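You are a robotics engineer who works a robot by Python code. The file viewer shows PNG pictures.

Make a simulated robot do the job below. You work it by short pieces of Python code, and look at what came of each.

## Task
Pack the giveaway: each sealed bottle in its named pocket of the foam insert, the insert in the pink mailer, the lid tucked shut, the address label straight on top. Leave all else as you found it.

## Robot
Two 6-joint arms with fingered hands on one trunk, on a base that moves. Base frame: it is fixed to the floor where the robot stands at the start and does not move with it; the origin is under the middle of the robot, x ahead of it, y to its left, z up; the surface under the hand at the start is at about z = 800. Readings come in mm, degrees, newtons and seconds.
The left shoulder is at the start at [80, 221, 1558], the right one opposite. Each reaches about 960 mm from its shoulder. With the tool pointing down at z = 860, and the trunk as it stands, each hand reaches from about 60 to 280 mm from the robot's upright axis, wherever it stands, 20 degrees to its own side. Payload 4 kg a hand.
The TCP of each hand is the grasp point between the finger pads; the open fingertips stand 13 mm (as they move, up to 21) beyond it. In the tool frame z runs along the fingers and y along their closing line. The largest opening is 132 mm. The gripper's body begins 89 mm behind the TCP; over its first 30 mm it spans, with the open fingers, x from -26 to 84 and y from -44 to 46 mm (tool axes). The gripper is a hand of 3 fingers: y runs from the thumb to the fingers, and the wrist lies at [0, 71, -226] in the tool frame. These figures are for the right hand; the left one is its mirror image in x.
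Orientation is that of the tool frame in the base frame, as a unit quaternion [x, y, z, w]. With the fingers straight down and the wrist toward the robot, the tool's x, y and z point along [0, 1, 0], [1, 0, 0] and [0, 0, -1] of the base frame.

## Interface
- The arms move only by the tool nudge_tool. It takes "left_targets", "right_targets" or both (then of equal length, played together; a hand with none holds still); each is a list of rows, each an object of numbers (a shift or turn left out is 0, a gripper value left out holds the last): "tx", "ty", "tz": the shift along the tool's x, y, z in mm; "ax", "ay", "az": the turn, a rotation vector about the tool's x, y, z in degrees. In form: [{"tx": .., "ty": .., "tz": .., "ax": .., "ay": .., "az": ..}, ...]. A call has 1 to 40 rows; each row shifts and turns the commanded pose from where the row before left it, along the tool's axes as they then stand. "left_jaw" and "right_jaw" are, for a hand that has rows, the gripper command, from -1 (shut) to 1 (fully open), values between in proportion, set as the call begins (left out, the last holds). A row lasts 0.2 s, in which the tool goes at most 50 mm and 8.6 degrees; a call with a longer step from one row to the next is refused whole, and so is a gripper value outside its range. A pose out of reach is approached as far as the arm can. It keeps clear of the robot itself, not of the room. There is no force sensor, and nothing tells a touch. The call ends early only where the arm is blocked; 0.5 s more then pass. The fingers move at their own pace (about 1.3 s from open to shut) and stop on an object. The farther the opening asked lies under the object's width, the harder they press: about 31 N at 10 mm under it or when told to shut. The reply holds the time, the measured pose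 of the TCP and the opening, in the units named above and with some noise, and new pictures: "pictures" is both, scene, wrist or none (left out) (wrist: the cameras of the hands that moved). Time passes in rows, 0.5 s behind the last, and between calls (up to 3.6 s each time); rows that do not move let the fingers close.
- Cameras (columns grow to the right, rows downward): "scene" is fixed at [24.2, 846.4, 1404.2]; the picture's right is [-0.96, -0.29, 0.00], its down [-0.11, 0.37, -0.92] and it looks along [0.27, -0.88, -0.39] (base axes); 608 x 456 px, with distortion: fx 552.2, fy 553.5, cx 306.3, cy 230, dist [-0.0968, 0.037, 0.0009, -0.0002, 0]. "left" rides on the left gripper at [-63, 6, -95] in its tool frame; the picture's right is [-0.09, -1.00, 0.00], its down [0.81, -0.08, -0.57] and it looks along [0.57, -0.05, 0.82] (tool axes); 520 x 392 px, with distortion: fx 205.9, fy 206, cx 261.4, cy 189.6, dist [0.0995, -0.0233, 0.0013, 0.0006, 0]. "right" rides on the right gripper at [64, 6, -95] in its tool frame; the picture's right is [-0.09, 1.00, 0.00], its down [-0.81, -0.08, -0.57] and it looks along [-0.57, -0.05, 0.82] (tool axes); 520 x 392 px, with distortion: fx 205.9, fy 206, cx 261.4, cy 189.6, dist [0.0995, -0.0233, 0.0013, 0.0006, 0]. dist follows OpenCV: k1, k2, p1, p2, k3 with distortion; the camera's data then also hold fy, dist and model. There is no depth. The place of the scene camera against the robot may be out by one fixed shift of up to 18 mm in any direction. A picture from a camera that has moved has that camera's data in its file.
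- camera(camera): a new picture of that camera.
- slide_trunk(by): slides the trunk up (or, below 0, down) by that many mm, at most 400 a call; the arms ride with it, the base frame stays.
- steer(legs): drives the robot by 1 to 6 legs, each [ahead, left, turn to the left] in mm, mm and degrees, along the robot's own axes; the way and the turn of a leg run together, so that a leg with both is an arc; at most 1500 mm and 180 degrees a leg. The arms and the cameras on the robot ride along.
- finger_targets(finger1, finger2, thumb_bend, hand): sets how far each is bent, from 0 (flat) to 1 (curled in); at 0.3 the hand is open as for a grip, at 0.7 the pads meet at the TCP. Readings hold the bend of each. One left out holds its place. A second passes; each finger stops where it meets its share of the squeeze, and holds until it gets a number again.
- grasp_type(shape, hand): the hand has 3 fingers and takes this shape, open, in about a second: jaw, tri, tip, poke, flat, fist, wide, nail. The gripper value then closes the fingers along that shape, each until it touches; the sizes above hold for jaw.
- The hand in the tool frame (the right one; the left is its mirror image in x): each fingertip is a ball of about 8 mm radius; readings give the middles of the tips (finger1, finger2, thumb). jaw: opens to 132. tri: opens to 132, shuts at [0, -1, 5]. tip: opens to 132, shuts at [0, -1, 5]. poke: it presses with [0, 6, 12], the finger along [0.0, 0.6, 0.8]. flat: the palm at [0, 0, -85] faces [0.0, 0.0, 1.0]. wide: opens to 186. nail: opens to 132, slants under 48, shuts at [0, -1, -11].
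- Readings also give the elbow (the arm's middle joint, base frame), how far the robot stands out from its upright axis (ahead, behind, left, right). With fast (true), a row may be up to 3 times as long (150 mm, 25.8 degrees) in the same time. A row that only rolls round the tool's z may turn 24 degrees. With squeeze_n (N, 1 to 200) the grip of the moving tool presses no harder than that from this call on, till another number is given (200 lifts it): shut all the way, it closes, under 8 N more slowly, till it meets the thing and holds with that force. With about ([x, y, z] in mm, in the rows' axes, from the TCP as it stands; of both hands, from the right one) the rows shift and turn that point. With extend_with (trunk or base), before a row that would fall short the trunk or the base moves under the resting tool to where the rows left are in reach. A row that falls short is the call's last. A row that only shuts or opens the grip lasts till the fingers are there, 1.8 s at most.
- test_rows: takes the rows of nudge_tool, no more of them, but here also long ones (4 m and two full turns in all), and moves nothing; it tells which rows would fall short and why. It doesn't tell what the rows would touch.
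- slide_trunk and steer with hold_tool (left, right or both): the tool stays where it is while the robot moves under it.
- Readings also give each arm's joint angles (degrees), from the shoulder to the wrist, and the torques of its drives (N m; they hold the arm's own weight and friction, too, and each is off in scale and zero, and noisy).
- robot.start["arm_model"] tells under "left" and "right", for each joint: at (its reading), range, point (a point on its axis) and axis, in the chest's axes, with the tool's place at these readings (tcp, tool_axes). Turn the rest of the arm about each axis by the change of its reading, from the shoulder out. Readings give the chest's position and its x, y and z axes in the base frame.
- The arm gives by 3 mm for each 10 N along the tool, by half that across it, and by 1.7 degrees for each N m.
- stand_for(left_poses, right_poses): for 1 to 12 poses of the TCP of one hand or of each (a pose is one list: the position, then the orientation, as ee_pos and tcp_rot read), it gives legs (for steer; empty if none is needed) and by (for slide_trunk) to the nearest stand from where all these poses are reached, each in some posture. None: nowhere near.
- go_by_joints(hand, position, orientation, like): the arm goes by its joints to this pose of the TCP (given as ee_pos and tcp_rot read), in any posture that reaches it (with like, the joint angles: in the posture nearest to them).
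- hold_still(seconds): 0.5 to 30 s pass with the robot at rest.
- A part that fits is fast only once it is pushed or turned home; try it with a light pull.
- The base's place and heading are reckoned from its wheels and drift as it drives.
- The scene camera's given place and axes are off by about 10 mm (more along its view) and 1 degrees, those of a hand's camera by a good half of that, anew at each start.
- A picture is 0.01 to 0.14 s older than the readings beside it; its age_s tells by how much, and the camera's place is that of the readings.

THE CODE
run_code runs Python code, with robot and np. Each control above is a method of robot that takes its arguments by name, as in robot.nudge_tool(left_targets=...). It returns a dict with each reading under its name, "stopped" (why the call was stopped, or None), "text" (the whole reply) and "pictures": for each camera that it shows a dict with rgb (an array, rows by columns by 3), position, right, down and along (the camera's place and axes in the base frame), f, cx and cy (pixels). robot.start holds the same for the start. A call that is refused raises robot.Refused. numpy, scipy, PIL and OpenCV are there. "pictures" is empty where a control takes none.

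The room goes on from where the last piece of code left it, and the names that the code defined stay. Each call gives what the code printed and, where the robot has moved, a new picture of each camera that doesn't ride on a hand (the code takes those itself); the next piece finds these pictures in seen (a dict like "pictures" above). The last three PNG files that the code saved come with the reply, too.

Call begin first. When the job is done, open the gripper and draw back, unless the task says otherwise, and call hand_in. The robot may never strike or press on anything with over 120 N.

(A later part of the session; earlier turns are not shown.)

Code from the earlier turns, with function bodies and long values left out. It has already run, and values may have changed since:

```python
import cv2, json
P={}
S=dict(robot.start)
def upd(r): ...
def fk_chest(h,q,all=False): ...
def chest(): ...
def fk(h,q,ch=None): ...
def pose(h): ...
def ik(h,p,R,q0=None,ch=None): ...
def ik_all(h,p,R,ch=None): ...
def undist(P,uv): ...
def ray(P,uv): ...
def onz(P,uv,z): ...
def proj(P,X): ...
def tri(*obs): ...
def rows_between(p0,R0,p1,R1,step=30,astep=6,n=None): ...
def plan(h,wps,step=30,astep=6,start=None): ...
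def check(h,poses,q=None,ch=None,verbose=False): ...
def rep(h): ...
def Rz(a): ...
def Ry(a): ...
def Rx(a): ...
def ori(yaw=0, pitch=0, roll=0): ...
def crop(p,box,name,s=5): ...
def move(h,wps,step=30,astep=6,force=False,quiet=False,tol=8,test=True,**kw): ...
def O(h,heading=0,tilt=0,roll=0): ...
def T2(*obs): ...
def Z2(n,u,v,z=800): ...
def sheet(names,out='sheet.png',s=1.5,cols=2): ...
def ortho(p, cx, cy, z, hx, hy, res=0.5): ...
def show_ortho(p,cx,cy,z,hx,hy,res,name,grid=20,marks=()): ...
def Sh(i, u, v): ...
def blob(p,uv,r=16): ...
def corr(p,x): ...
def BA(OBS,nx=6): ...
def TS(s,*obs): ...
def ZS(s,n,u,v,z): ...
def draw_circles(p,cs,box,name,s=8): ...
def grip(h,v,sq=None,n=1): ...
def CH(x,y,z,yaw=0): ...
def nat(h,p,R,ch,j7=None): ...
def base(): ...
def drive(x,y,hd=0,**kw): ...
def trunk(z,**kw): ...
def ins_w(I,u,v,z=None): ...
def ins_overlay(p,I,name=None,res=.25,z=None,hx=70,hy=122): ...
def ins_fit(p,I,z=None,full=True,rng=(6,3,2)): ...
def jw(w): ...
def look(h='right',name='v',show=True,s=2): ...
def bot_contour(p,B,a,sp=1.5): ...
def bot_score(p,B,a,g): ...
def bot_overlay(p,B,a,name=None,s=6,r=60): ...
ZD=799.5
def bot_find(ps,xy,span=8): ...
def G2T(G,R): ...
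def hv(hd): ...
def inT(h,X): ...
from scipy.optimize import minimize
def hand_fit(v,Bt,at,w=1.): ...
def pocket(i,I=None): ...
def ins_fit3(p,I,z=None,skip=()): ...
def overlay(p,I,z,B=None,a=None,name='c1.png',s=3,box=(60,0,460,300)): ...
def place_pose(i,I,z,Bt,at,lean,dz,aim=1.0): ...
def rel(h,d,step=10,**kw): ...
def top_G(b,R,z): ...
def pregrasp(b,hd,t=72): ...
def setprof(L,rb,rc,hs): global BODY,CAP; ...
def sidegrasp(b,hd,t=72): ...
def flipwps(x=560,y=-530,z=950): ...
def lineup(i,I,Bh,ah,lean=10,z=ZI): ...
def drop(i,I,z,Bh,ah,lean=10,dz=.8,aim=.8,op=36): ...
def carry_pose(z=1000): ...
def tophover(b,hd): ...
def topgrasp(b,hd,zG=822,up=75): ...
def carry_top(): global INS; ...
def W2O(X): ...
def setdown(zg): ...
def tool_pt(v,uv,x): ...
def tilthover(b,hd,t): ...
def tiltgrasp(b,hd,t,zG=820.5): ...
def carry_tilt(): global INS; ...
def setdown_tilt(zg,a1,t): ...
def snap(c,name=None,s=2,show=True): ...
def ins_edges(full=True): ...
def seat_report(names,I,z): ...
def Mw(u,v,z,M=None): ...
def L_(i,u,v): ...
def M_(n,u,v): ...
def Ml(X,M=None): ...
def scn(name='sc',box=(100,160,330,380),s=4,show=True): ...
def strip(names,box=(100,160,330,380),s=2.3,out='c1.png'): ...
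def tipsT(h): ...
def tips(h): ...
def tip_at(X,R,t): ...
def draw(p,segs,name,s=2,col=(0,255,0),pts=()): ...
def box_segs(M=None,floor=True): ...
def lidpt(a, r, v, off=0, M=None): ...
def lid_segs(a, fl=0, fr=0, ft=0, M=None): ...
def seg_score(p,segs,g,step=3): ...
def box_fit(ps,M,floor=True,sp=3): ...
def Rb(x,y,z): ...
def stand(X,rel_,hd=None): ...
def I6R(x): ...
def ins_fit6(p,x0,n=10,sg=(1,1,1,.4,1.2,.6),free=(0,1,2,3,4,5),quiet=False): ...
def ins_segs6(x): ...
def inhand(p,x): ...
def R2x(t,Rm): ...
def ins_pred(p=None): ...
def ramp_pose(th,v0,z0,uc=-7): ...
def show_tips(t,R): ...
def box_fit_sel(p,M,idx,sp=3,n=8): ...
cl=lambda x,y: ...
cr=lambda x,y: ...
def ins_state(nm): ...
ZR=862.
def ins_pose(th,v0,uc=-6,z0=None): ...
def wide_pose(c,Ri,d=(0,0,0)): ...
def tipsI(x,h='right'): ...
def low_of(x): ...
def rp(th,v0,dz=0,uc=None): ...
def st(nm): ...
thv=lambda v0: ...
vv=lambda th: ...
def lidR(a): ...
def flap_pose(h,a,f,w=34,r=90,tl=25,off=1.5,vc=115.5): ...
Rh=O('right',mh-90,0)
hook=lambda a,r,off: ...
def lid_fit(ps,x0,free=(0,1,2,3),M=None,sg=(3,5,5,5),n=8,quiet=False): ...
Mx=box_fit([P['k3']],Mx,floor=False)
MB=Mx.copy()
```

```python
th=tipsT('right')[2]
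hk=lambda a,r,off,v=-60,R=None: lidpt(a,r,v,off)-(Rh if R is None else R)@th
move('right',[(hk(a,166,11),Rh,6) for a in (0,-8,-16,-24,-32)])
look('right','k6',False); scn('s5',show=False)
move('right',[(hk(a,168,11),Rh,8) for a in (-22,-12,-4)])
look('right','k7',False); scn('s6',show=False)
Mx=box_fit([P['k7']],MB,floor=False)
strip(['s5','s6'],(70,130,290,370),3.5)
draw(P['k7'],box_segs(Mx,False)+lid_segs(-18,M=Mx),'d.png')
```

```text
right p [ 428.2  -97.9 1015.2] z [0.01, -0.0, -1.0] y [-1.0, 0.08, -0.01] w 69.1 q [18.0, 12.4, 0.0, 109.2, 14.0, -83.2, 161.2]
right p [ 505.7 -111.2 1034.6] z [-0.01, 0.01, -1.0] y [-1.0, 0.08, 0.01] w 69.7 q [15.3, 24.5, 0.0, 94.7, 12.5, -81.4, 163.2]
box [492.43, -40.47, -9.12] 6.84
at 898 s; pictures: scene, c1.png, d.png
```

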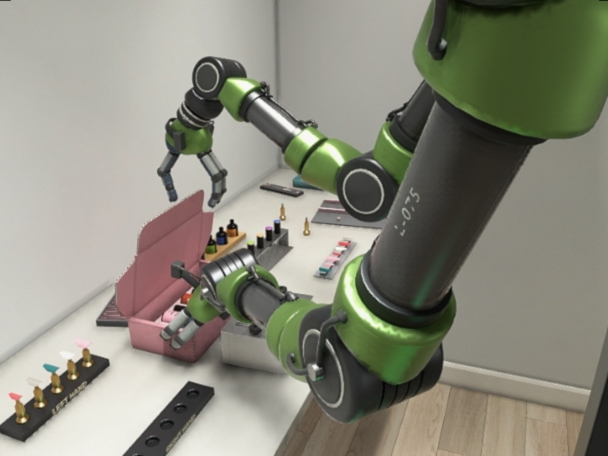

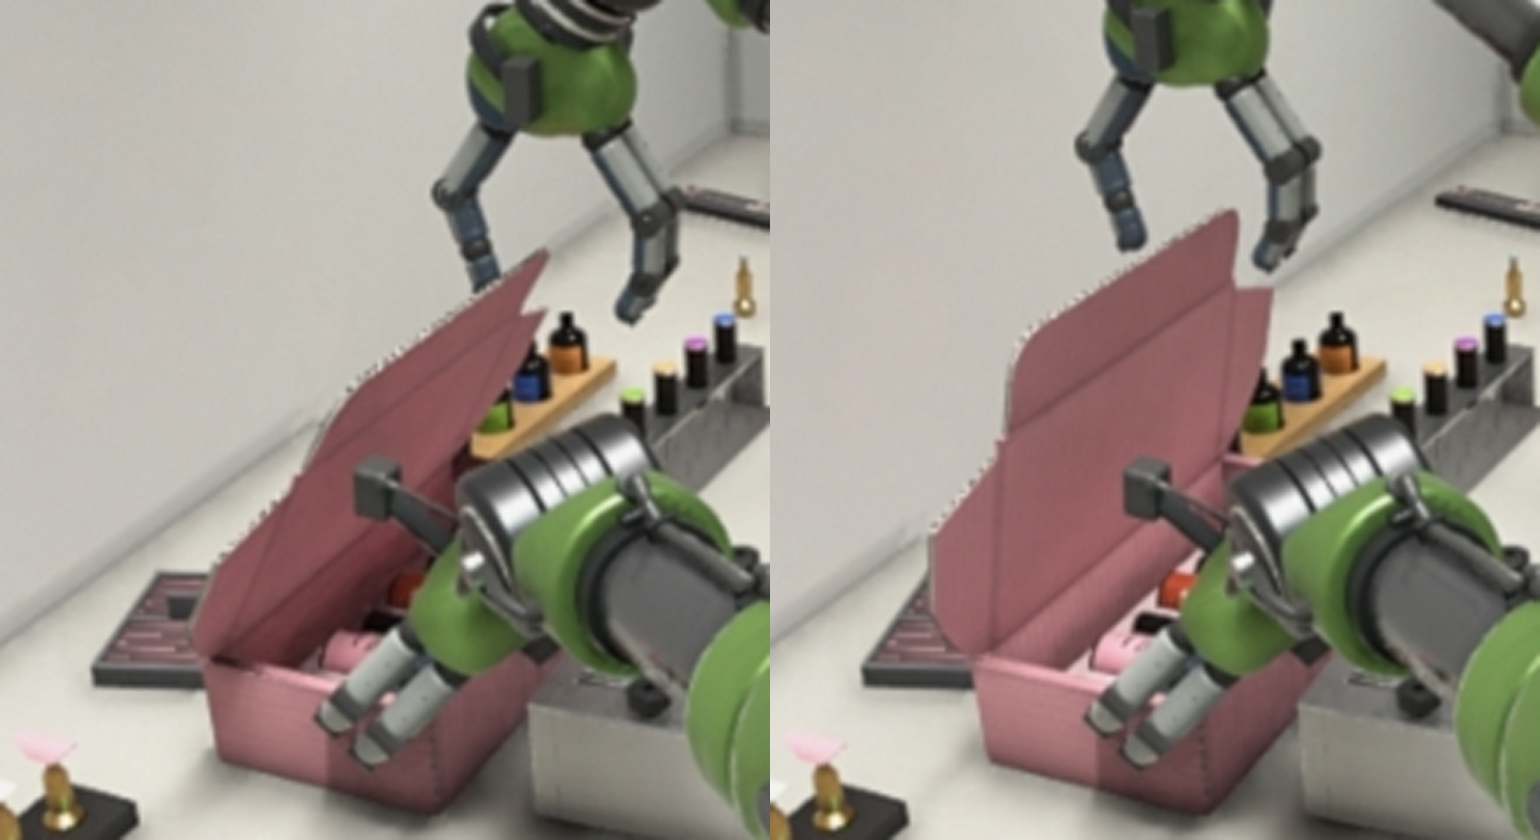

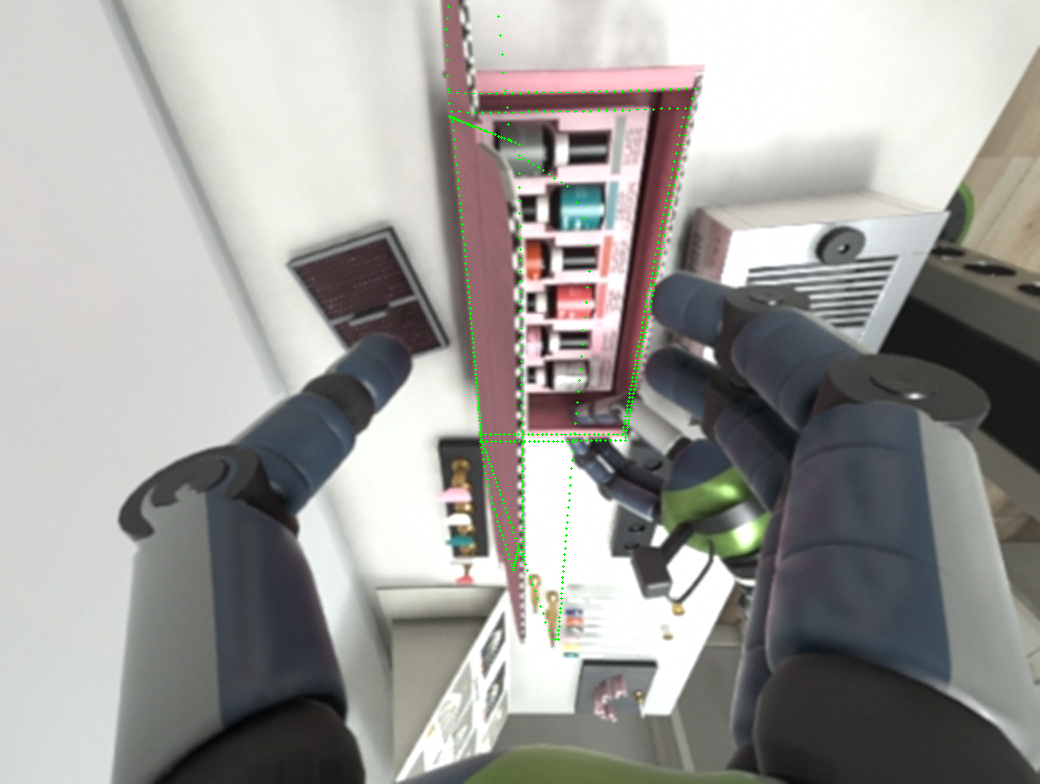

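```python
MB=np.array([492.0,-46.5,-9.1]); mh=MB[2]
print(S['stands out'])
for ah,lf in ((620,0),(590,0),(560,0)):
  sx=stand(MB,(ah,lf),-9)
  for z in (1400,1450,1500):
    ch=CH(sx[0],sx[1],z,-9); out=[]
    for f in (0,30,60,90,125):
        t,R=flap_pose('right',-12,f); q,e=nat('right',t,R,ch); out.append((f,round(float(e),1),q[[0,3,5,6]].round(0).tolist()))
    print(ah,z,out)
print(Ml(ZS(2,'w0',600,600,ZD)),Ml(ZS(2,'w0',60,612,ZD)))
```

```text
[717.0, 290.0, 320.0, 441.0]
620 1400 [(0, 49.8, [3.0, 19.0, -115.0, -13.0]), (30, 26.9, [4.0, 80.0, -115.0, 29.0]), (60, 0.0, [3.0, 96.0, -101.0, 57.0]), (90, 0.0, [-5.0, 105.0, -76.0, 84.0]), (125, 0.0, [-17.0, 104.0, -55.0, 129.0])]
620 1450 [(0, 26.5, [3.0, 36.0, -115.0, -11.0]), (30, 0.0, [5.0, 74.0, -115.0, 24.0]), (60, 0.0, [3.0, 89.0, -95.0, 51.0]), (90, 0.0, [-5.0, 98.0, -70.0, 78.0]), (125, 0.0, [-17.0, 97.0, -47.0, 128.0])]
620 1500 [(0, 0.0, [3.0, 41.0, -113.0, -11.0]), (30, 0.0, [5.0, 66.0, -108.0, 19.0]), (60, 0.0, [3.0, 82.0, -90.0, 45.0]), (90, 0.0, [-5.0, 90.0, -63.0, 72.0]), (125, 0.0, [-17.0, 90.0, -39.0, 126.0])]
590 1400 [(0, 72.6, [3.0, 14.0, -115.0, -15.0]), (30, 36.1, [4.0, 88.0, -115.0, 31.0]), (60, 0.0, [3.0, 102.0, -102.0, 58.0]), (90, 0.0, [-5.0, 110.0, -76.0, 85.0]), (125, 0.0, [-18.0, 109.0, -56.0, 131.0])]
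590 1450 [(0, 49.8, [3.0, 38.0, -115.0, -12.0]), (30, 9.4, [5.0, 81.0, -115.0, 26.0]), (60, 0.0, [3.0, 96.0, -96.0, 52.0]), (90, 0.0, [-5.0, 103.0, -70.0, 79.0]), (125, 0.0, [-18.0, 103.0, -48.0, 130.0])]
590 1500 [(0, 15.7, [3.0, 48.0, -115.0, -11.0]), (30, 0.0, [5.0, 74.0, -111.0, 20.0]), (60, 0.0, [3.0, 88.0, -91.0, 46.0]), (90, 0.0, [-5.0, 96.0, -64.0, 73.0]), (125, 0.0, [-18.0, 95.0, -39.0, 128.0])]
560 1400 [(0, 106.6, [2.0, 64.0, -115.0, -5.0]), (30, 43.2, [4.0, 95.0, -115.0, 32.0]), (60, 0.0, [3.0, 108.0, -103.0, 59.0]), (90, 0.0, [-5.0, 115.0, -77.0, 85.0]), (125, 0.0, [-20.0, 114.0, -56.0, 133.0])]
560 1450 [(0, 71.3, [2.0, 55.0, -115.0, -9.0]), (30, 17.4, [5.0, 88.0, -115.0, 27.0]), (60, 0.0, [3.0, 101.0, -97.0, 53.0]), (90, 0.0, [-5.0, 108.0, -70.0, 80.0]), (125, 0.0, [-20.0, 107.0, -48.0, 132.0])]
560 1500 [(0, 34.5, [3.0, 56.0, -115.0, -10.0]), (30, 0.0, [5.0, 81.0, -113.0, 22.0]), (60, 0.0, [3.0, 94.0, -92.0, 47.0]), (90, 0.0, [-5.0, 101.0, -64.0, 74.0]), (125, 0.0, [-20.0, 99.0, -40.0, 131.0])]
[-285.  -150.1  799.5] [-279.3  281.5  799.5]
at 898 s; pictures: none, as the robot has not moved
```

```python
p,R=pose('right')
move('right',[(p+[0,0,40],R,15),(Mw(-40,-90,1075),O('right',mh-60,12),25,8),(Mw(-100,-170,1010),O('right',mh+5,50),25,8)])
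grip('left',-1,sq=3,n=2); print(grip('left',jw(30),n=2))
p,R=pose('left')
move('left',[(p+Rz(mh)@np.array([-5,0,25]),R,8),(p+Rz(mh)@np.array([-45,10,60]),R,15),(Mw(-110,330,1000),O('left',mh-20,55),30)])
trunk(1510)
p,R=pose('right')
move('right',[(Mw(-110,90,1050),O('right',mh+5,55),30)]) if False else None
print(Ml(pose('right')[0]),Ml(pose('left')[0]))
sx=stand(MB,(620,0),-9); print(sx,base())
```

```text
right p [ 367.1 -198.4 1008.8] z [0.77, -0.05, -0.64] y [-0.07, -1.0, 0.0] w 69.7 q [49.8, 6.4, 0.0, 101.8, 64.2, -108.7, 38.6]
28.1
left p [437.6 298.3 996.7] z [0.71, -0.41, -0.57] y [0.49, 0.87, -0.0] w 28.1 q [-8.5, -13.7, 0.0, 117.6, 55.1, -69.2, 52.0]
chest [-76.7, 327.2, 1510.5] None
[ -99.4 -170.6 1065. ] [-109.2  331.  1053.8]
[-120.4   50.5] [-78.7 327.3  -8.4]
at 910 s; pictures: scene
```

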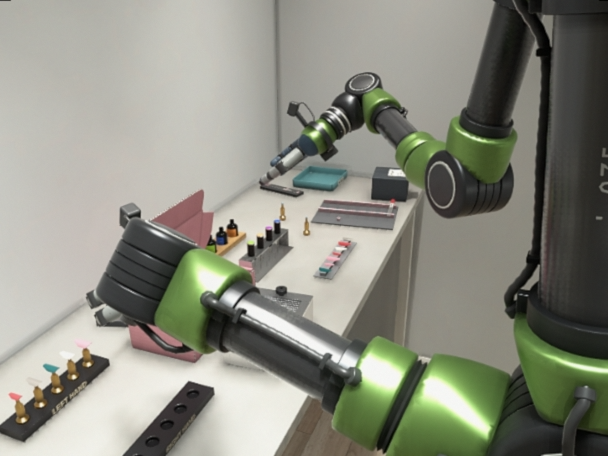

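```python
drive(sx[0],sx[1],-9)
move('left',[(Mw(-70,170,985),O('left',mh-30,72),30)])
move('right',[(Mw(-70,-170,985),O('right',mh+30,72),40)],right_jaw=jw(30))
grip('left',1,n=1); grip('right',1,n=1)
look('right','m0',False); snap('left','m1',show=False)
draw(P['m0'],box_segs(MB,False)+lid_segs(-12),'d.png'); draw(P['m1'],box_segs(MB,False)+lid_segs(-12),'d2.png')
```

```text
base [-116.9   48.2   -9.2] None [-120.0, 48.8, 1510.4]
left p [451.6 132.9 986.3] z [0.74, -0.6, -0.31] y [0.63, 0.78, 0.0] w 28.1 q [19.8, -4.8, 0.0, 88.3, 76.2, -89.6, 5.2]
right p [ 397.5 -204.4  985.5] z [0.89, 0.34, -0.31] y [0.36, -0.93, -0.0] w 31.0 q [20.6, -4.7, 0.0, 88.0, 76.3, -90.4, 4.8]
at 921 s; pictures: scene, d.png, d2.png
```

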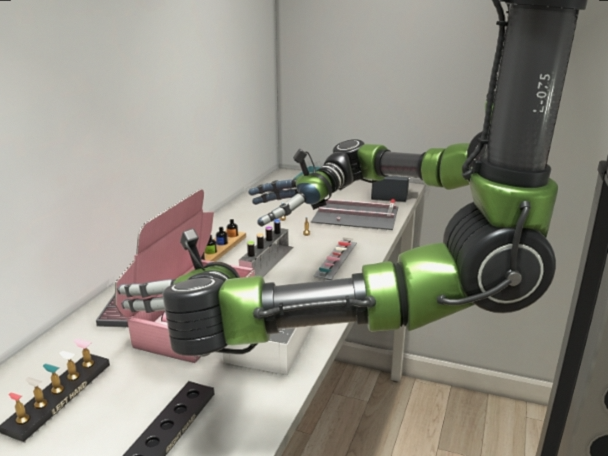

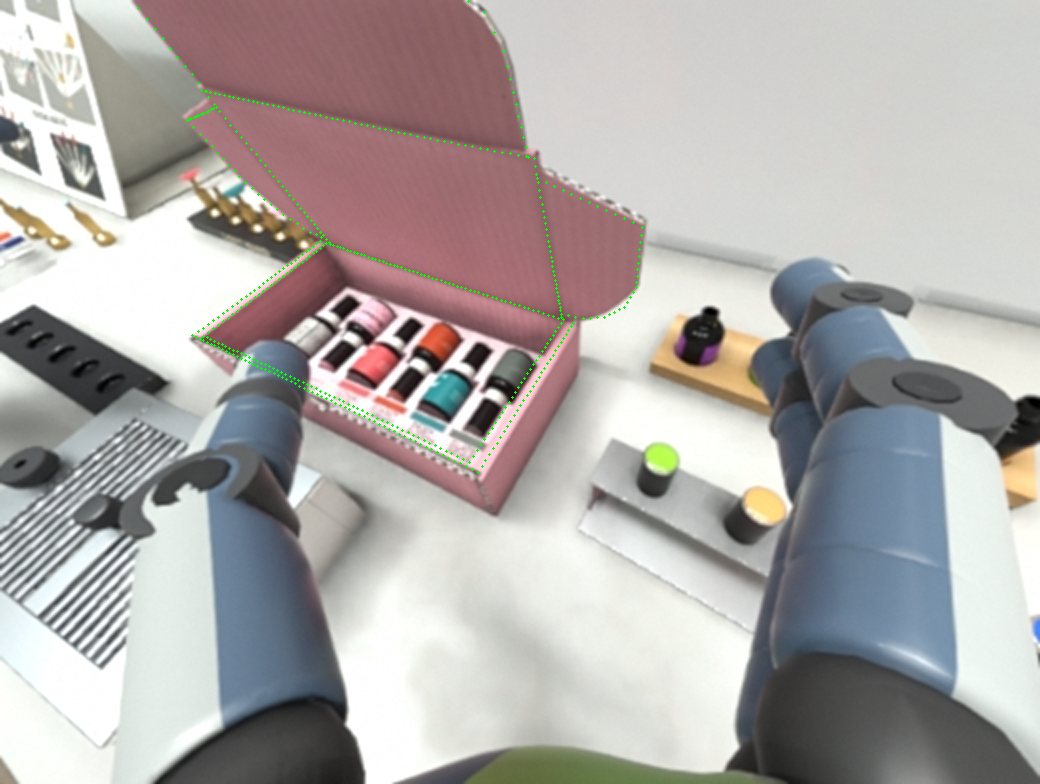

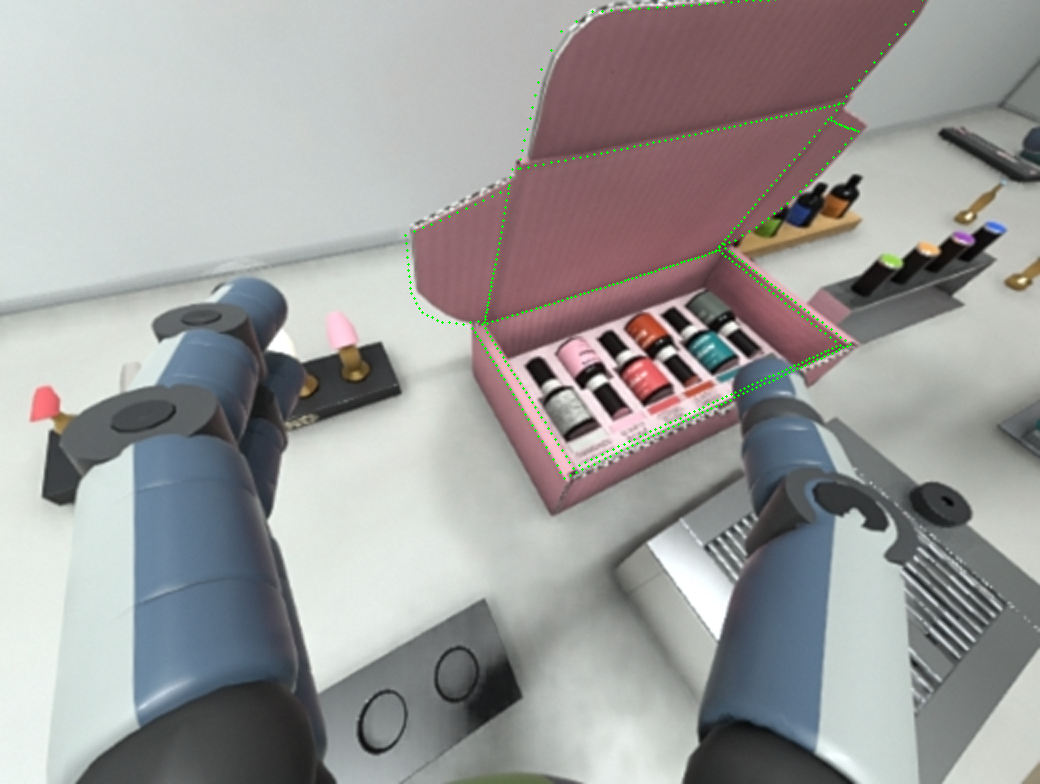

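```python
pairs={'Rflap':((645,222),(866,128)),'Lflap':((185,118),(411,230)),'lidTR':((537,153),(846,103)),'lidTL':((203,90),(517,162)),'FR':((483,478),(859,347)),'FL':((191,339),(570,479)),'hingeR':((562,318),(722,248)),'hingeL':((328,243),(486,322))}
for k,(a,b_) in pairs.items():
    X,e=TS(2,('m0',*a),('m1',*b_)); m=Ml(X); print(k,m.round(1),e,'r %.1f a %.1f'%(np.hypot(m[0]-63.5,m[2]-ZR),np.degrees(np.arctan2(m[0]-63.5,m[2]-ZR))))
print(Ml(ZS(2,'m0',498,513,ZD)),Ml(ZS(2,'m1',556,513,ZD)),Ml(ZS(2,'m0',579,367,ZD)),Ml(ZS(2,'m1',473,372,ZD)))
crop(P['m0'],(230,50,340,270),'c1.png',5); crop(P['m1'],(190,50,300,270),'c2.png',5)
```

```text
Rflap [  40.4 -169.7  962.3] [0.6, 0.6] r 102.9 a -13.0
Lflap [ 41.4 165.2 961.4] [0.5, 0.5] r 101.8 a -12.5
lidTR [  37.  -117.8  985.4] [1.2, 1.2] r 126.2 a -12.1
lidTL [ 37.5 113.3 985.8] [1.2, 1.2] r 126.5 a -11.9
FR [ -69.  -130.6  861.7] [1.5, 1.5] r 132.5 a -90.1
FL [-68.5 123.4 862. ] [0.5, 0.5] r 132.0 a -90.0
hingeR [  60.2 -118.1  865.3] [0.2, 0.2] r 4.7 a -45.1
hingeL [ 61.8 115.1 863.2] [0.3, 0.3] r 2.0 a -55.7
[ -65.3 -129.1  799.5] [-66.4 120.4 799.5] [  72.7 -127.1  799.5] [ 69.2 122.6 799.5]
at 921 s; pictures: c1.png, c2.png
```

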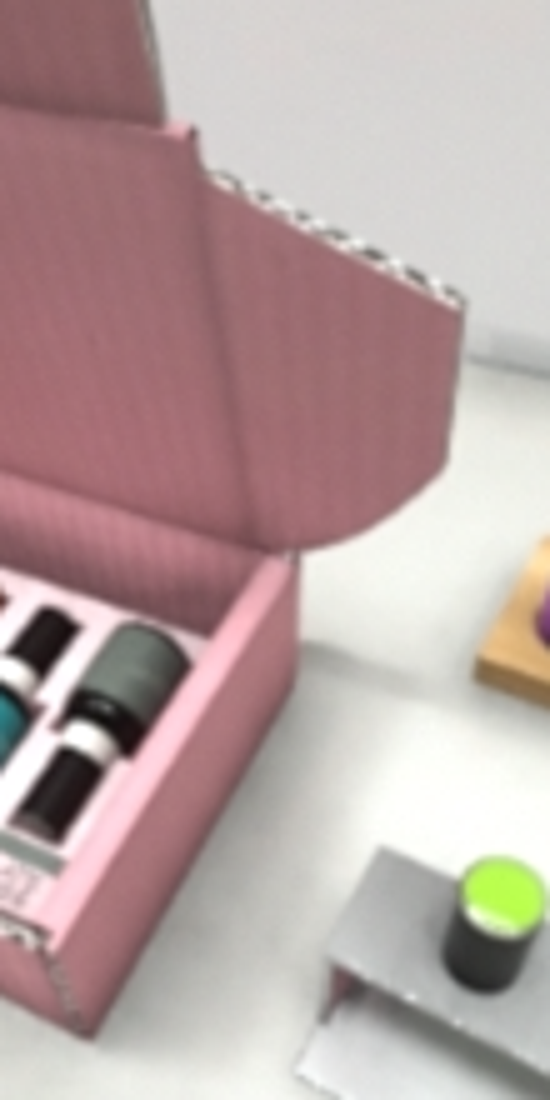

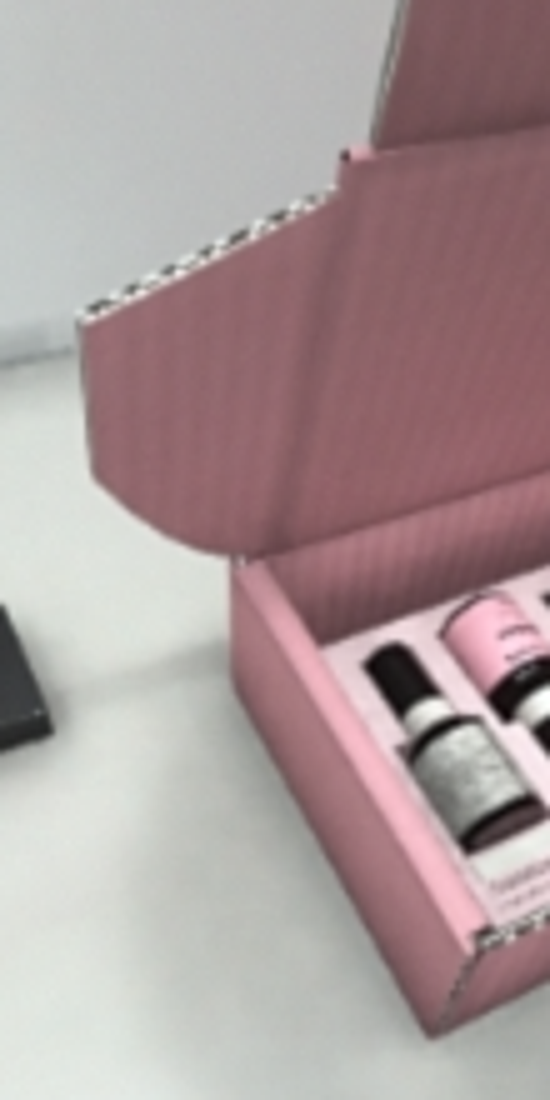

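```python
MB=np.r_[Mw(-1,-2.5,0)[:2],MB[2]]; LA=-12.2
def fpose(h,a,f,df=0,back=0,w=34,r=90,tl=25,off=0.5,vc=115):
    sg=-1 if h=='right' else 1
    L=lidR(a); c=lidpt(a,r,sg*vc,off)
    F=L@Rz(-sg*(90-f)); G=c+F@np.array([-w,0,0])
    R=L@Rz(-sg*(90-f-df))@O(h,0,tl)
    return G2T(G,R)-R[:,2]*back,R
ch=(np.array(S['chest position']),Rz(base()[2]))
for z in (1510,1535):
  ch=CH(*base()[:2],z,base()[2])
  for df,bk in ((0,0),(0,45),(12,0),(12,45),(20,45)):
    t,R=fpose('right',LA,0,df,bk); q,e=nat('right',t,R,ch); print(z,df,bk,round(e,1),q.round(0),Ml(t))
```

```text
1510 0 0 0.0 [   2.   41.    0.   41.   19. -112.  -11.] [  44.1 -151.   954.2]
1510 0 45 25.6 [   4.   43.    0.   40.   19. -115.  -13.] [  35.5 -170.   994.1]
1510 12 0 0.0 [   4.   36.    0.   50.   27. -112.    0.] [  43.7 -150.9  954.1]
1510 12 45 24.0 [   5.   34.    0.   56.   28. -115.    1.] [  31.2 -169.5  993.2]
1510 20 45 14.6 [   6.   29.    0.   65.   33. -115.   10.] [  28.4 -168.7  992.6]
1535 0 0 0.0 [   2.   44.    0.   32.   18. -106.  -14.] [  44.1 -151.   954.2]
1535 0 45 9.0 [   4.   40.    0.   44.   19. -115.  -13.] [  35.5 -170.   994.1]
1535 12 0 0.0 [   4.   37.    0.   43.   26. -107.   -3.] [  43.7 -150.9  954.1]
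1535 12 45 6.4 [   6.   33.    0.   55.   27. -115.   -0.] [  31.2 -169.5  993.2]
1535 20 45 0.0 [   6.   29.    0.   62.   32. -115.    8.] [  28.4 -168.7  992.6]
at 921 s; pictures: none, as the robot has not moved
```

```python
trunk(1540)
t,R=fpose('right',LA,0,10,0,w=88,r=102)
move('right',[(Mw(-40,-215,975),O('right',mh+55,48),25,7),(t,R,20,7)],right_jaw=jw(34))
look('right','n0',False); snap('left','n1',show=False)
print([Ml(x).round(1).tolist() for x in tips('right')])
draw(P['n0'],box_segs(MB,False)+lid_segs(LA),'d.png'); draw(P['n1'],box_segs(MB,False)+lid_segs(LA),'d2.png')
```

```text
chest [-119.5, 52.1, 1539.7] None
right p [ 497.4 -257.7  967.9] z [0.33, 0.36, -0.87] y [0.92, -0.33, 0.21] w 34.2 q [9.3, 37.6, 0.0, 44.3, 22.7, -110.9, -8.5]
[[64.7, -198.2, 973.5], [62.3, -219.8, 963.1], [15.4, -200.2, 958.6]]
at 926 s; pictures: scene, d.png, d2.png
```

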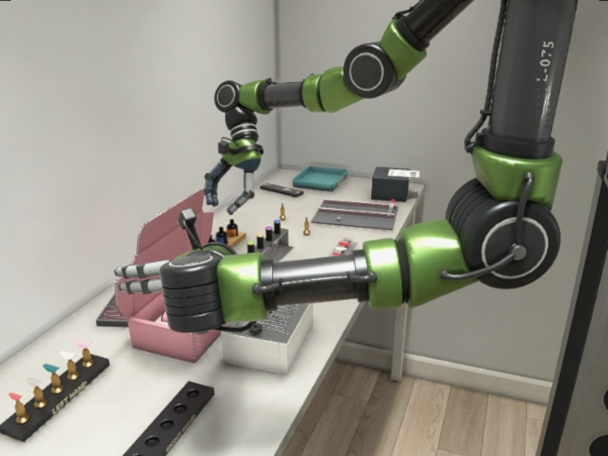

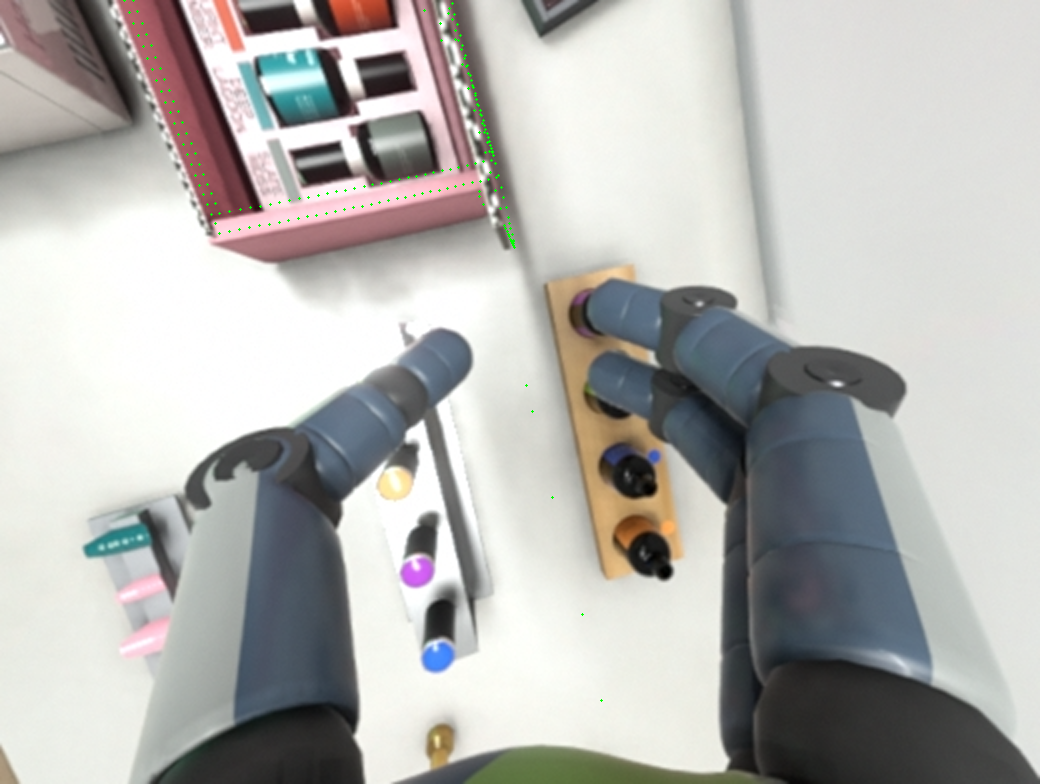

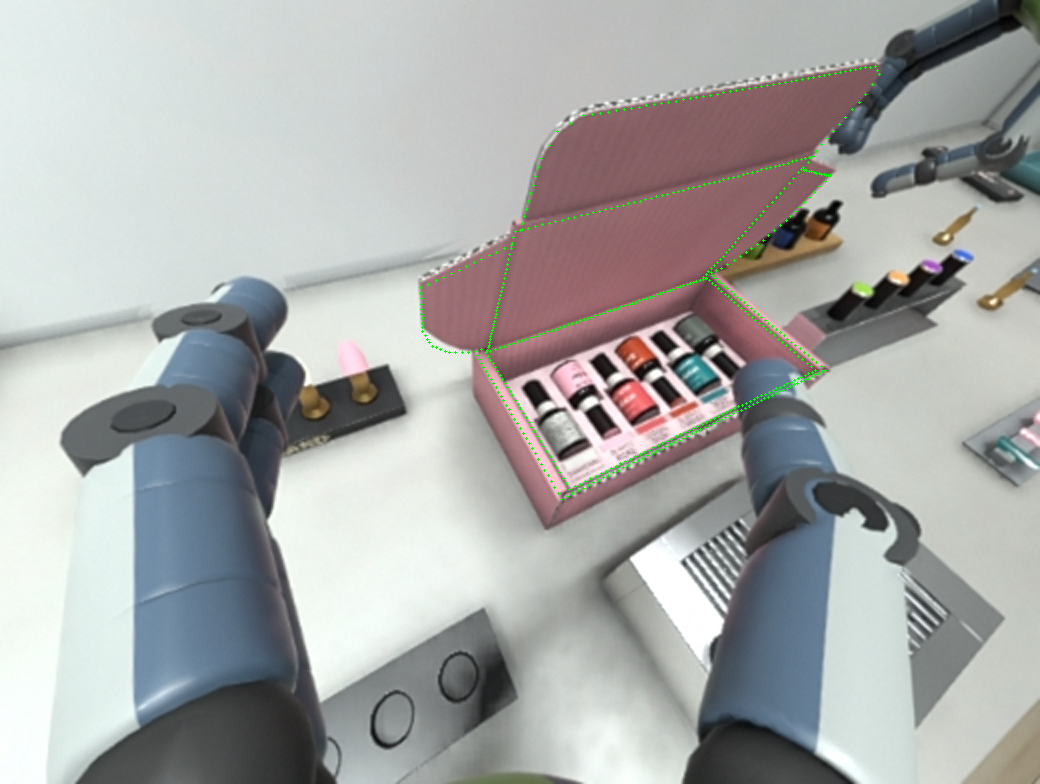

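```python
FR=dict(vc=117,off=-1,w=33,r=88)
t,R=fpose('right',LA,0,10,0,**FR)
move('right',[(t,R,10)])
look('right','n2',False); snap('left','n3',show=False)
print(grip('right',jw(12),sq=4,n=2),grip('right',-1,sq=10,n=3))
look('right','n4',False); snap('left','n5',show=False)
print([Ml(x).round(1).tolist() for x in tips('right')],tipsT('right').round(1).tolist())
sheet(['n2','n3','n4','n5'])
```

```text
right p [ 510.7 -203.2  951.3] z [0.33, 0.37, -0.87] y [0.92, -0.32, 0.21] w 34.2 q [3.9, 38.6, 0.0, 39.9, 24.5, -105.8, -5.1]
12.3 2.0
[[50.7, -137.7, 954.0], [50.9, -159.7, 943.6], [35.0, -146.7, 946.7]] [[12.7, 5.7, 4.4], [-11.6, 7.4, 4.4], [0.4, -9.4, 2.9]]
at 933 s; pictures: scene, sheet.png
```

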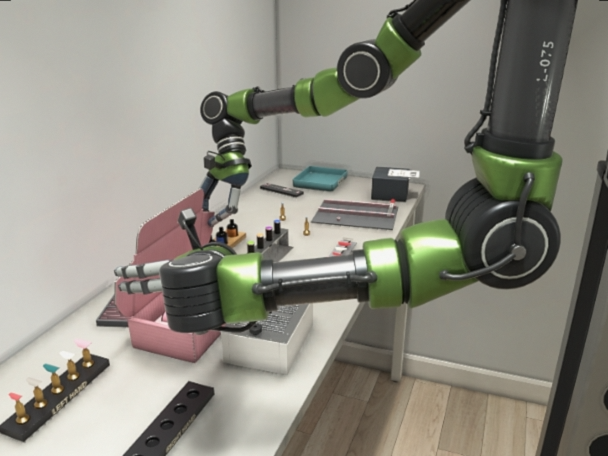

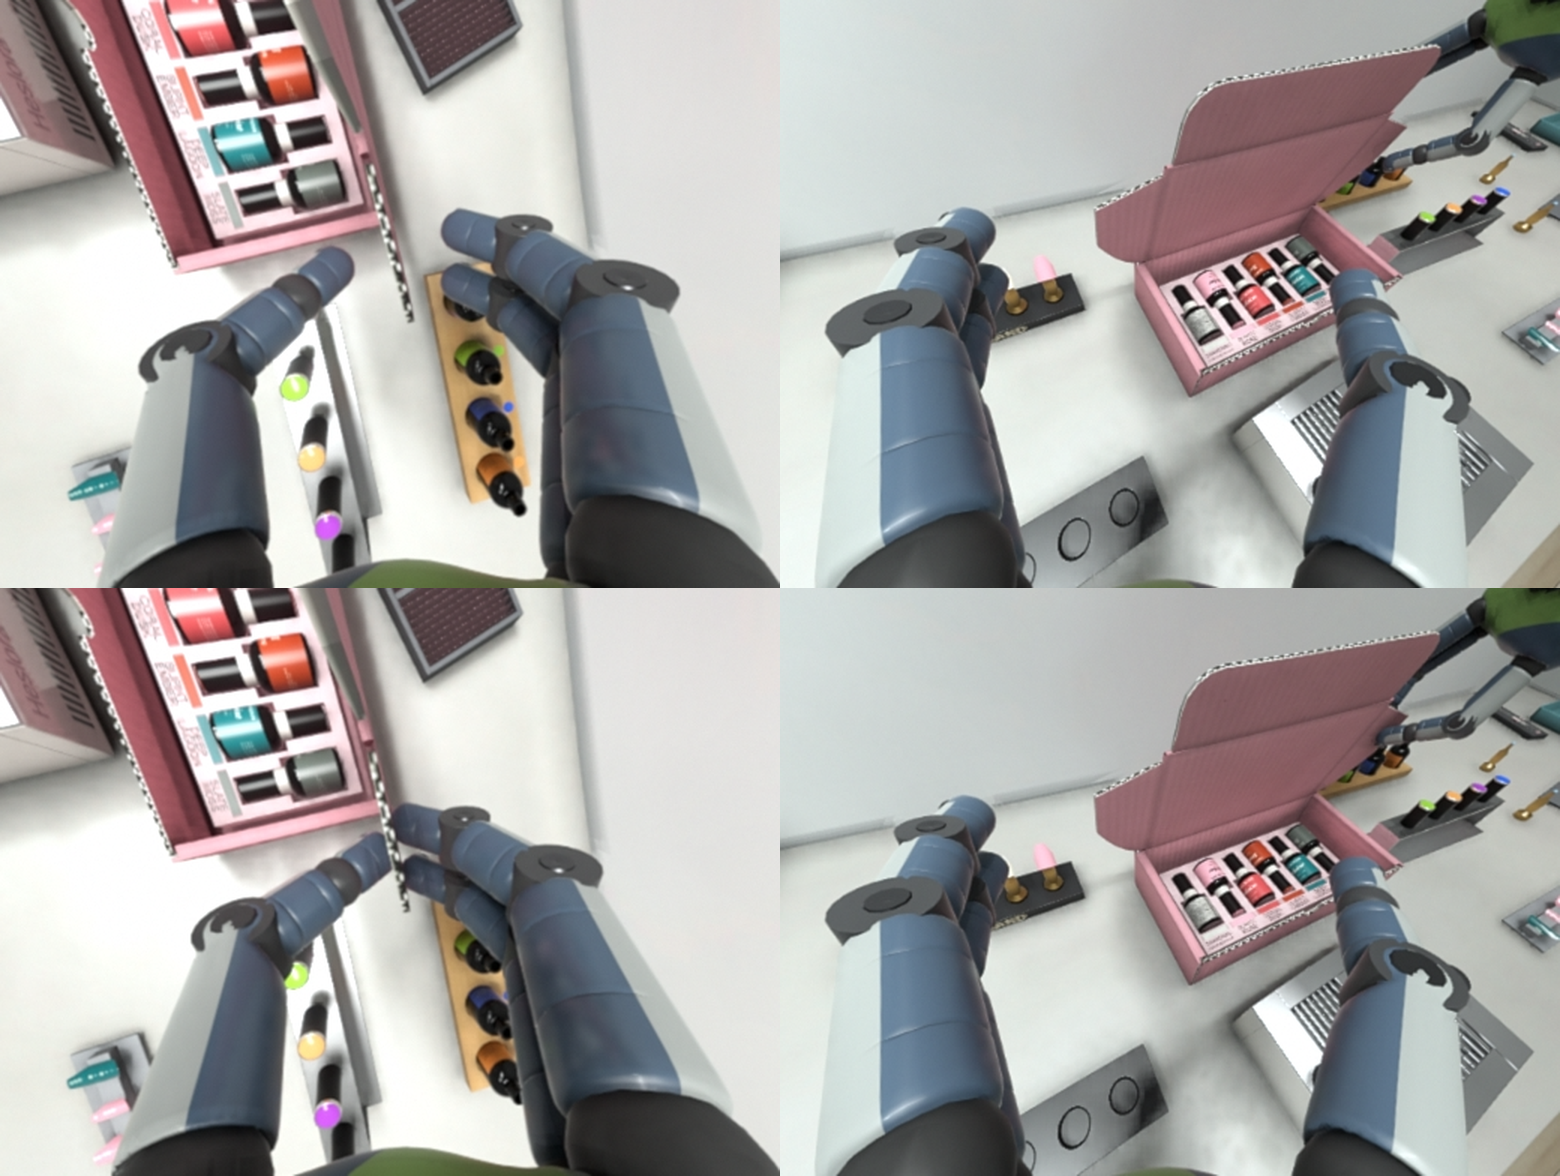

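```python
move('right',[(*fpose('right',LA,f,10,0,**FR),10,4) for f in (7.5,15,22.5,30,37.5,45)],right_jaw=-1,squeeze_n=14)
look('right','n6',False); snap('left','n7',show=False)
print(tipsT('right').round(1).tolist())
draw(P['n6'],box_segs(MB,False)+lid_segs(LA,0,45),'d.png'); draw(P['n7'],box_segs(MB,False)+lid_segs(LA,0,45),'d2.png')
```

```text
right p [ 485.4 -191.5  948.2] z [0.56, 0.16, -0.81] y [0.42, -0.9, 0.12] w 2.1 q [4.6, 15.7, 0.0, 72.7, 45.7, -89.6, 35.4]
[[12.0, 4.9, 3.5], [-11.9, 8.9, 5.0], [0.1, -7.8, 2.4]]
at 936 s; pictures: scene, d.png, d2.png
```

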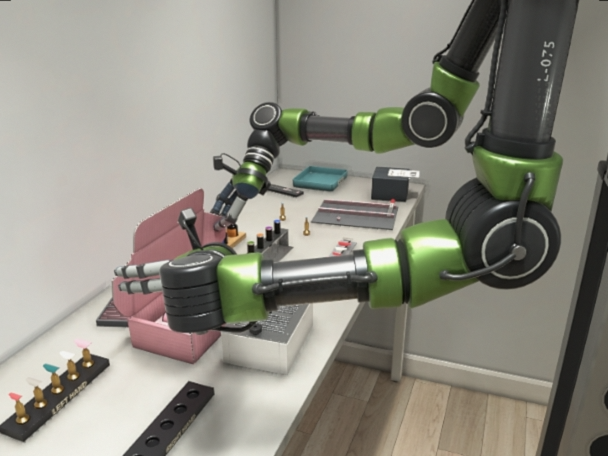

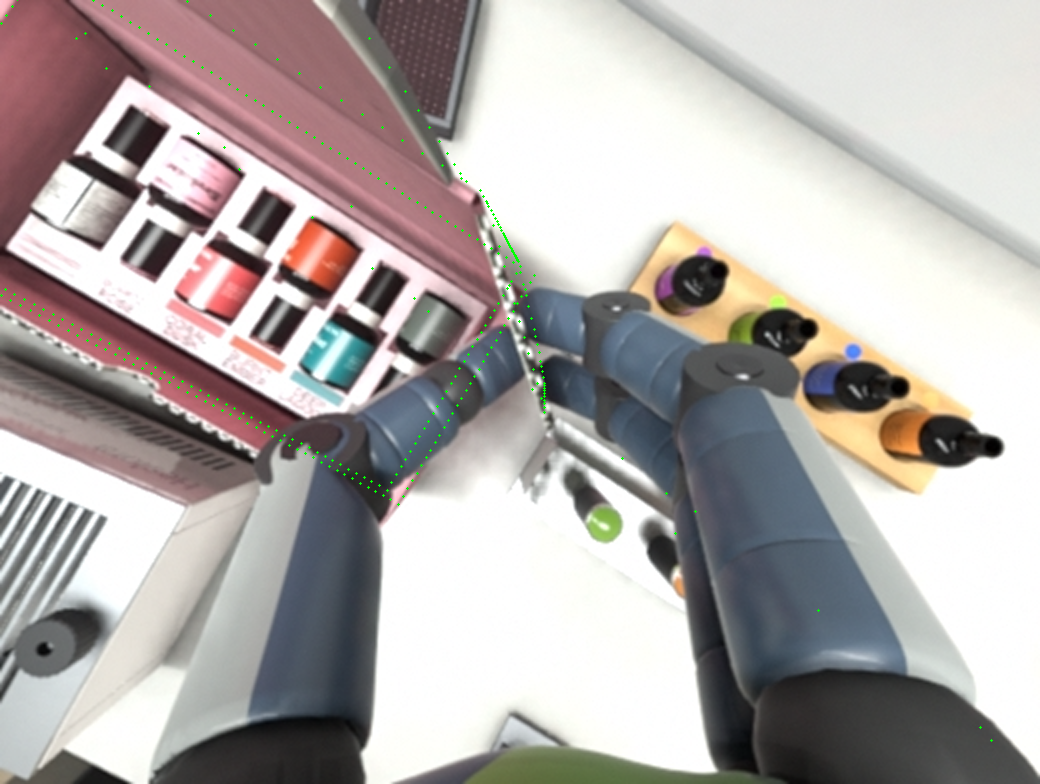

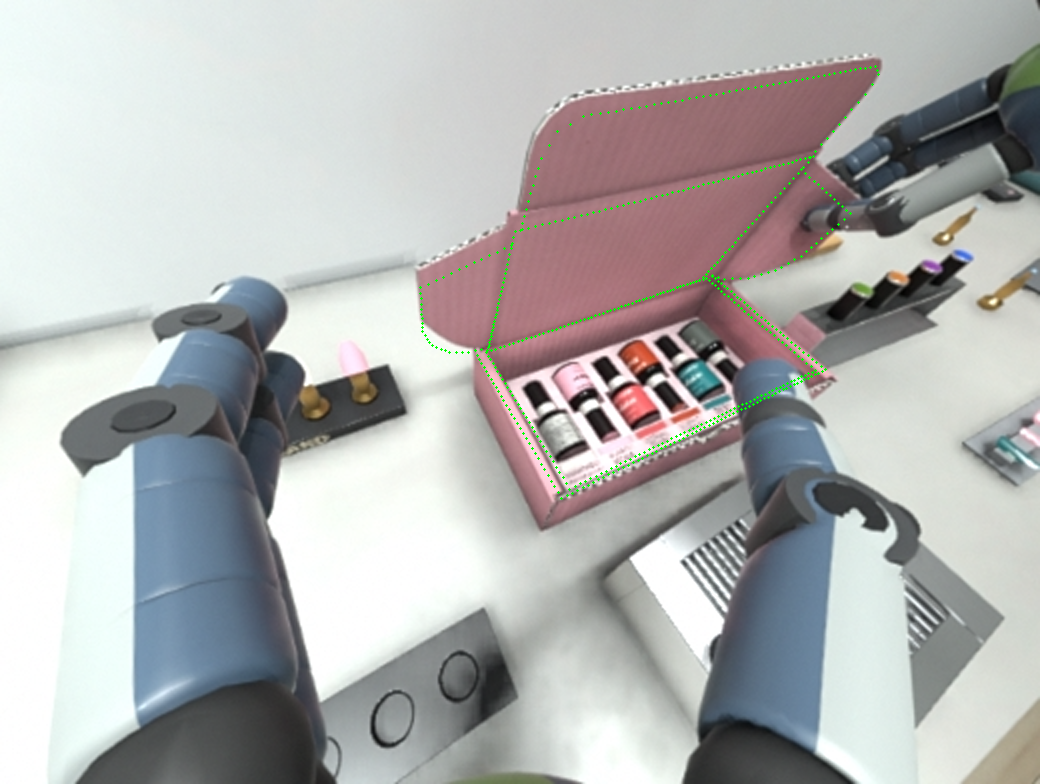

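```python
def Mfrom(A,B,a,b):
    # world points A,B that are at mailer (u,v) a,b
    d=np.degrees(np.arctan2(*(B-A)[1::-1])-np.arctan2(b[1]-a[1],b[0]-a[0])); d=(d+180)%360-180
    c=(A+B)[:2]/2-(Rz(d)@np.r_[(np.array(a)+b)/2,0])[:2]; return np.r_[c,d]
A=ZS(2,'n7',556,501,ZR); B=ZS(2,'n7',836,379,ZR); A0=ZS(2,'n1',562,499,ZR); B0=ZS(2,'n1',830,371,ZR)
print(Ml(A),Ml(B),Ml(A0),Ml(B0))
M2=Mfrom(A,B,Ml(A0)[:2],Ml(B0)[:2]); print(M2,MB)
x=lid_fit([P['n7']],[-9,0,40,0],free=(0,2),M=M2)
draw(P['n7'],box_segs(M2,False)+lid_segs(*x,M=M2),'d2.png')
```

```text
[-66.  129.9 862. ] [ -76.4 -125.4  862. ] [-66.4 125.8 862. ] [ -68.6 -128.2  862. ]
[487.2 -46.9 -10.9] [490.6 -48.8  -9.1]
lid [-8.7, 0.0, 42.2, 0.0] 5.55
at 936 s; pictures: d2.png
```

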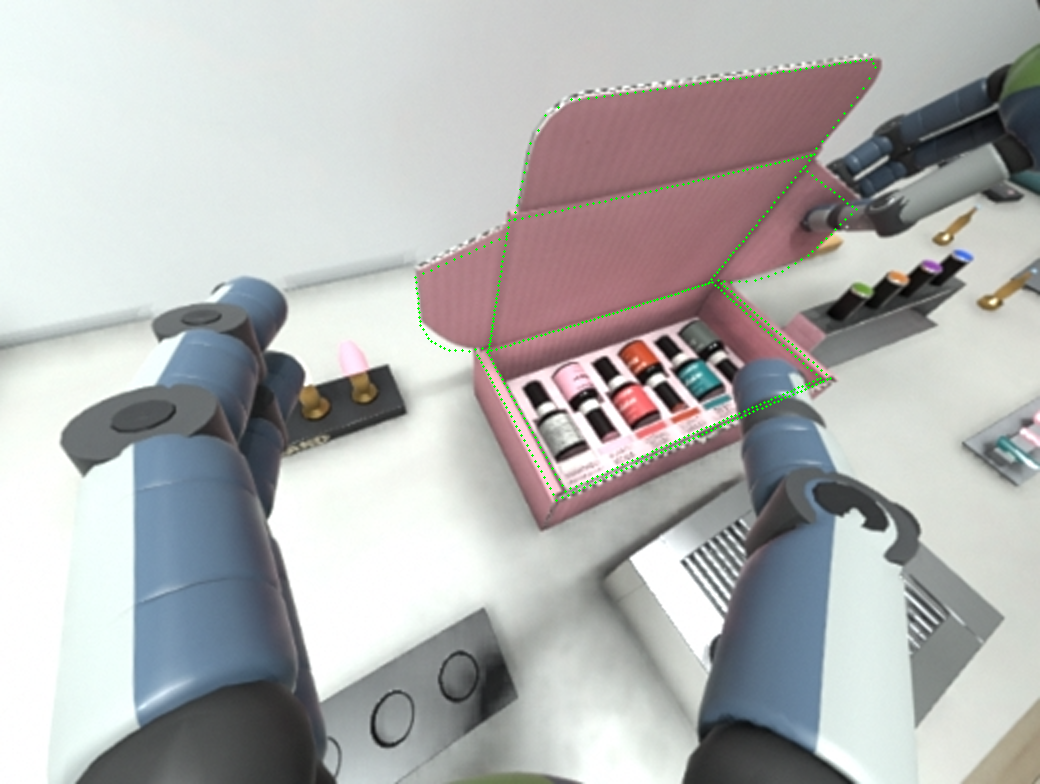

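```python
MB1=MB.copy(); MB=M2.copy(); mh=MB[2]; LA2=-8.7
t,R=fpose('left',LA2,0,10,0,w=88,r=102)
move('left',[(Mw(-40,215,985),O('left',mh-55,48),25,7),(t,R,20,7)],left_jaw=jw(34))
look('left','n8',False); draw(P['n8'],box_segs(MB,False)+lid_segs(LA2,0,42),'d.png')
```

```text
NOT MOVED: ik err 8.49335723975225 jump 22.83431036669911 [  7.6  54.    0.   12.1  20.5 -99.8 -13.6]
Traceback (most recent call last):
  File "code159", line 3, in <module>
    move('left',[(Mw(-40,215,985),O('left',mh-55,48),25,7),(t,R,20,7)],left_jaw=jw(34))
    ~~~~^^^^^^^^^^^^^^^^^^^^^^^^^^^^^^^^^^^^^^^^^^^^^^^^^^^^^^^^^^^^^^^^^^^^^^^^^^^^^^^
  File "code7", line 7, in move
    print('NOT MOVED: ik err',w,'jump',j,q); raise RuntimeError('ik')
                                             ^^^^^^^^^^^^^^^^^^^^^^^^
RuntimeError: ik
at 936 s; pictures: none, as the robot has not moved
```

```python
DFL=19
for w,r in ((88,102),(33,88)):
    t,R=fpose('left',LA2,0,DFL,0,w=w,r=r); print(ik('left',t,R,[5,35,0,45,25,-105,0]))
t,R=fpose('left',LA2,0,DFL,0,w=88,r=102)
move('left',[(Mw(-40,215,985),O('left',mh-55,48),25,7),(t,R,20,7)],left_jaw=jw(34))
look('left','n8',False); draw(P['n8'],box_segs(MB,False)+lid_segs(LA2,0,42),'d.png')
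```

```text
(array([   8.6,   44.2,    0. ,   31.1,   26.8, -105.8,   -3.1]), np.float64(9.149771758948557e-13))
(array([   3.4,   44.2,    0. ,   28.5,   29. , -101.2,    0.2]), np.float64(8.957518750196318e-13))
NOT MOVED: ik err 8.49335723975225 jump 11.108373540387483 [   8.6   44.2    0.    31.1   26.8 -105.8   -3.1]
Traceback (most recent call last):
  File "code160", line 5, in <module>
    move('left',[(Mw(-40,215,985),O('left',mh-55,48),25,7),(t,R,20,7)],left_jaw=jw(34))
    ~~~~^^^^^^^^^^^^^^^^^^^^^^^^^^^^^^^^^^^^^^^^^^^^^^^^^^^^^^^^^^^^^^^^^^^^^^^^^^^^^^^
  File "code7", line 7, in move
    print('NOT MOVED: ik err',w,'jump',j,q); raise RuntimeError('ik')
                                             ^^^^^^^^^^^^^^^^^^^^^^^^
RuntimeError: ik
at 936 s; pictures: none, as the robot has not moved
```

```python
move('left',[(Mw(-35,215,972),O('left',mh-40,50),25,7),(t,R,20,7)],left_jaw=jw(34))
look('left','n8',False); draw(P['n8'],box_segs(MB,False)+lid_segs(LA2,0,42),'d.png')
```

```text
left p [573.1 145.6 964.5] z [0.19, -0.45, -0.87] y [0.98, 0.15, 0.14] w 36.0 q [8.8, 41.9, 0.0, 35.5, 27.2, -107.5, -2.3]
at 939 s; pictures: scene, d.png
```

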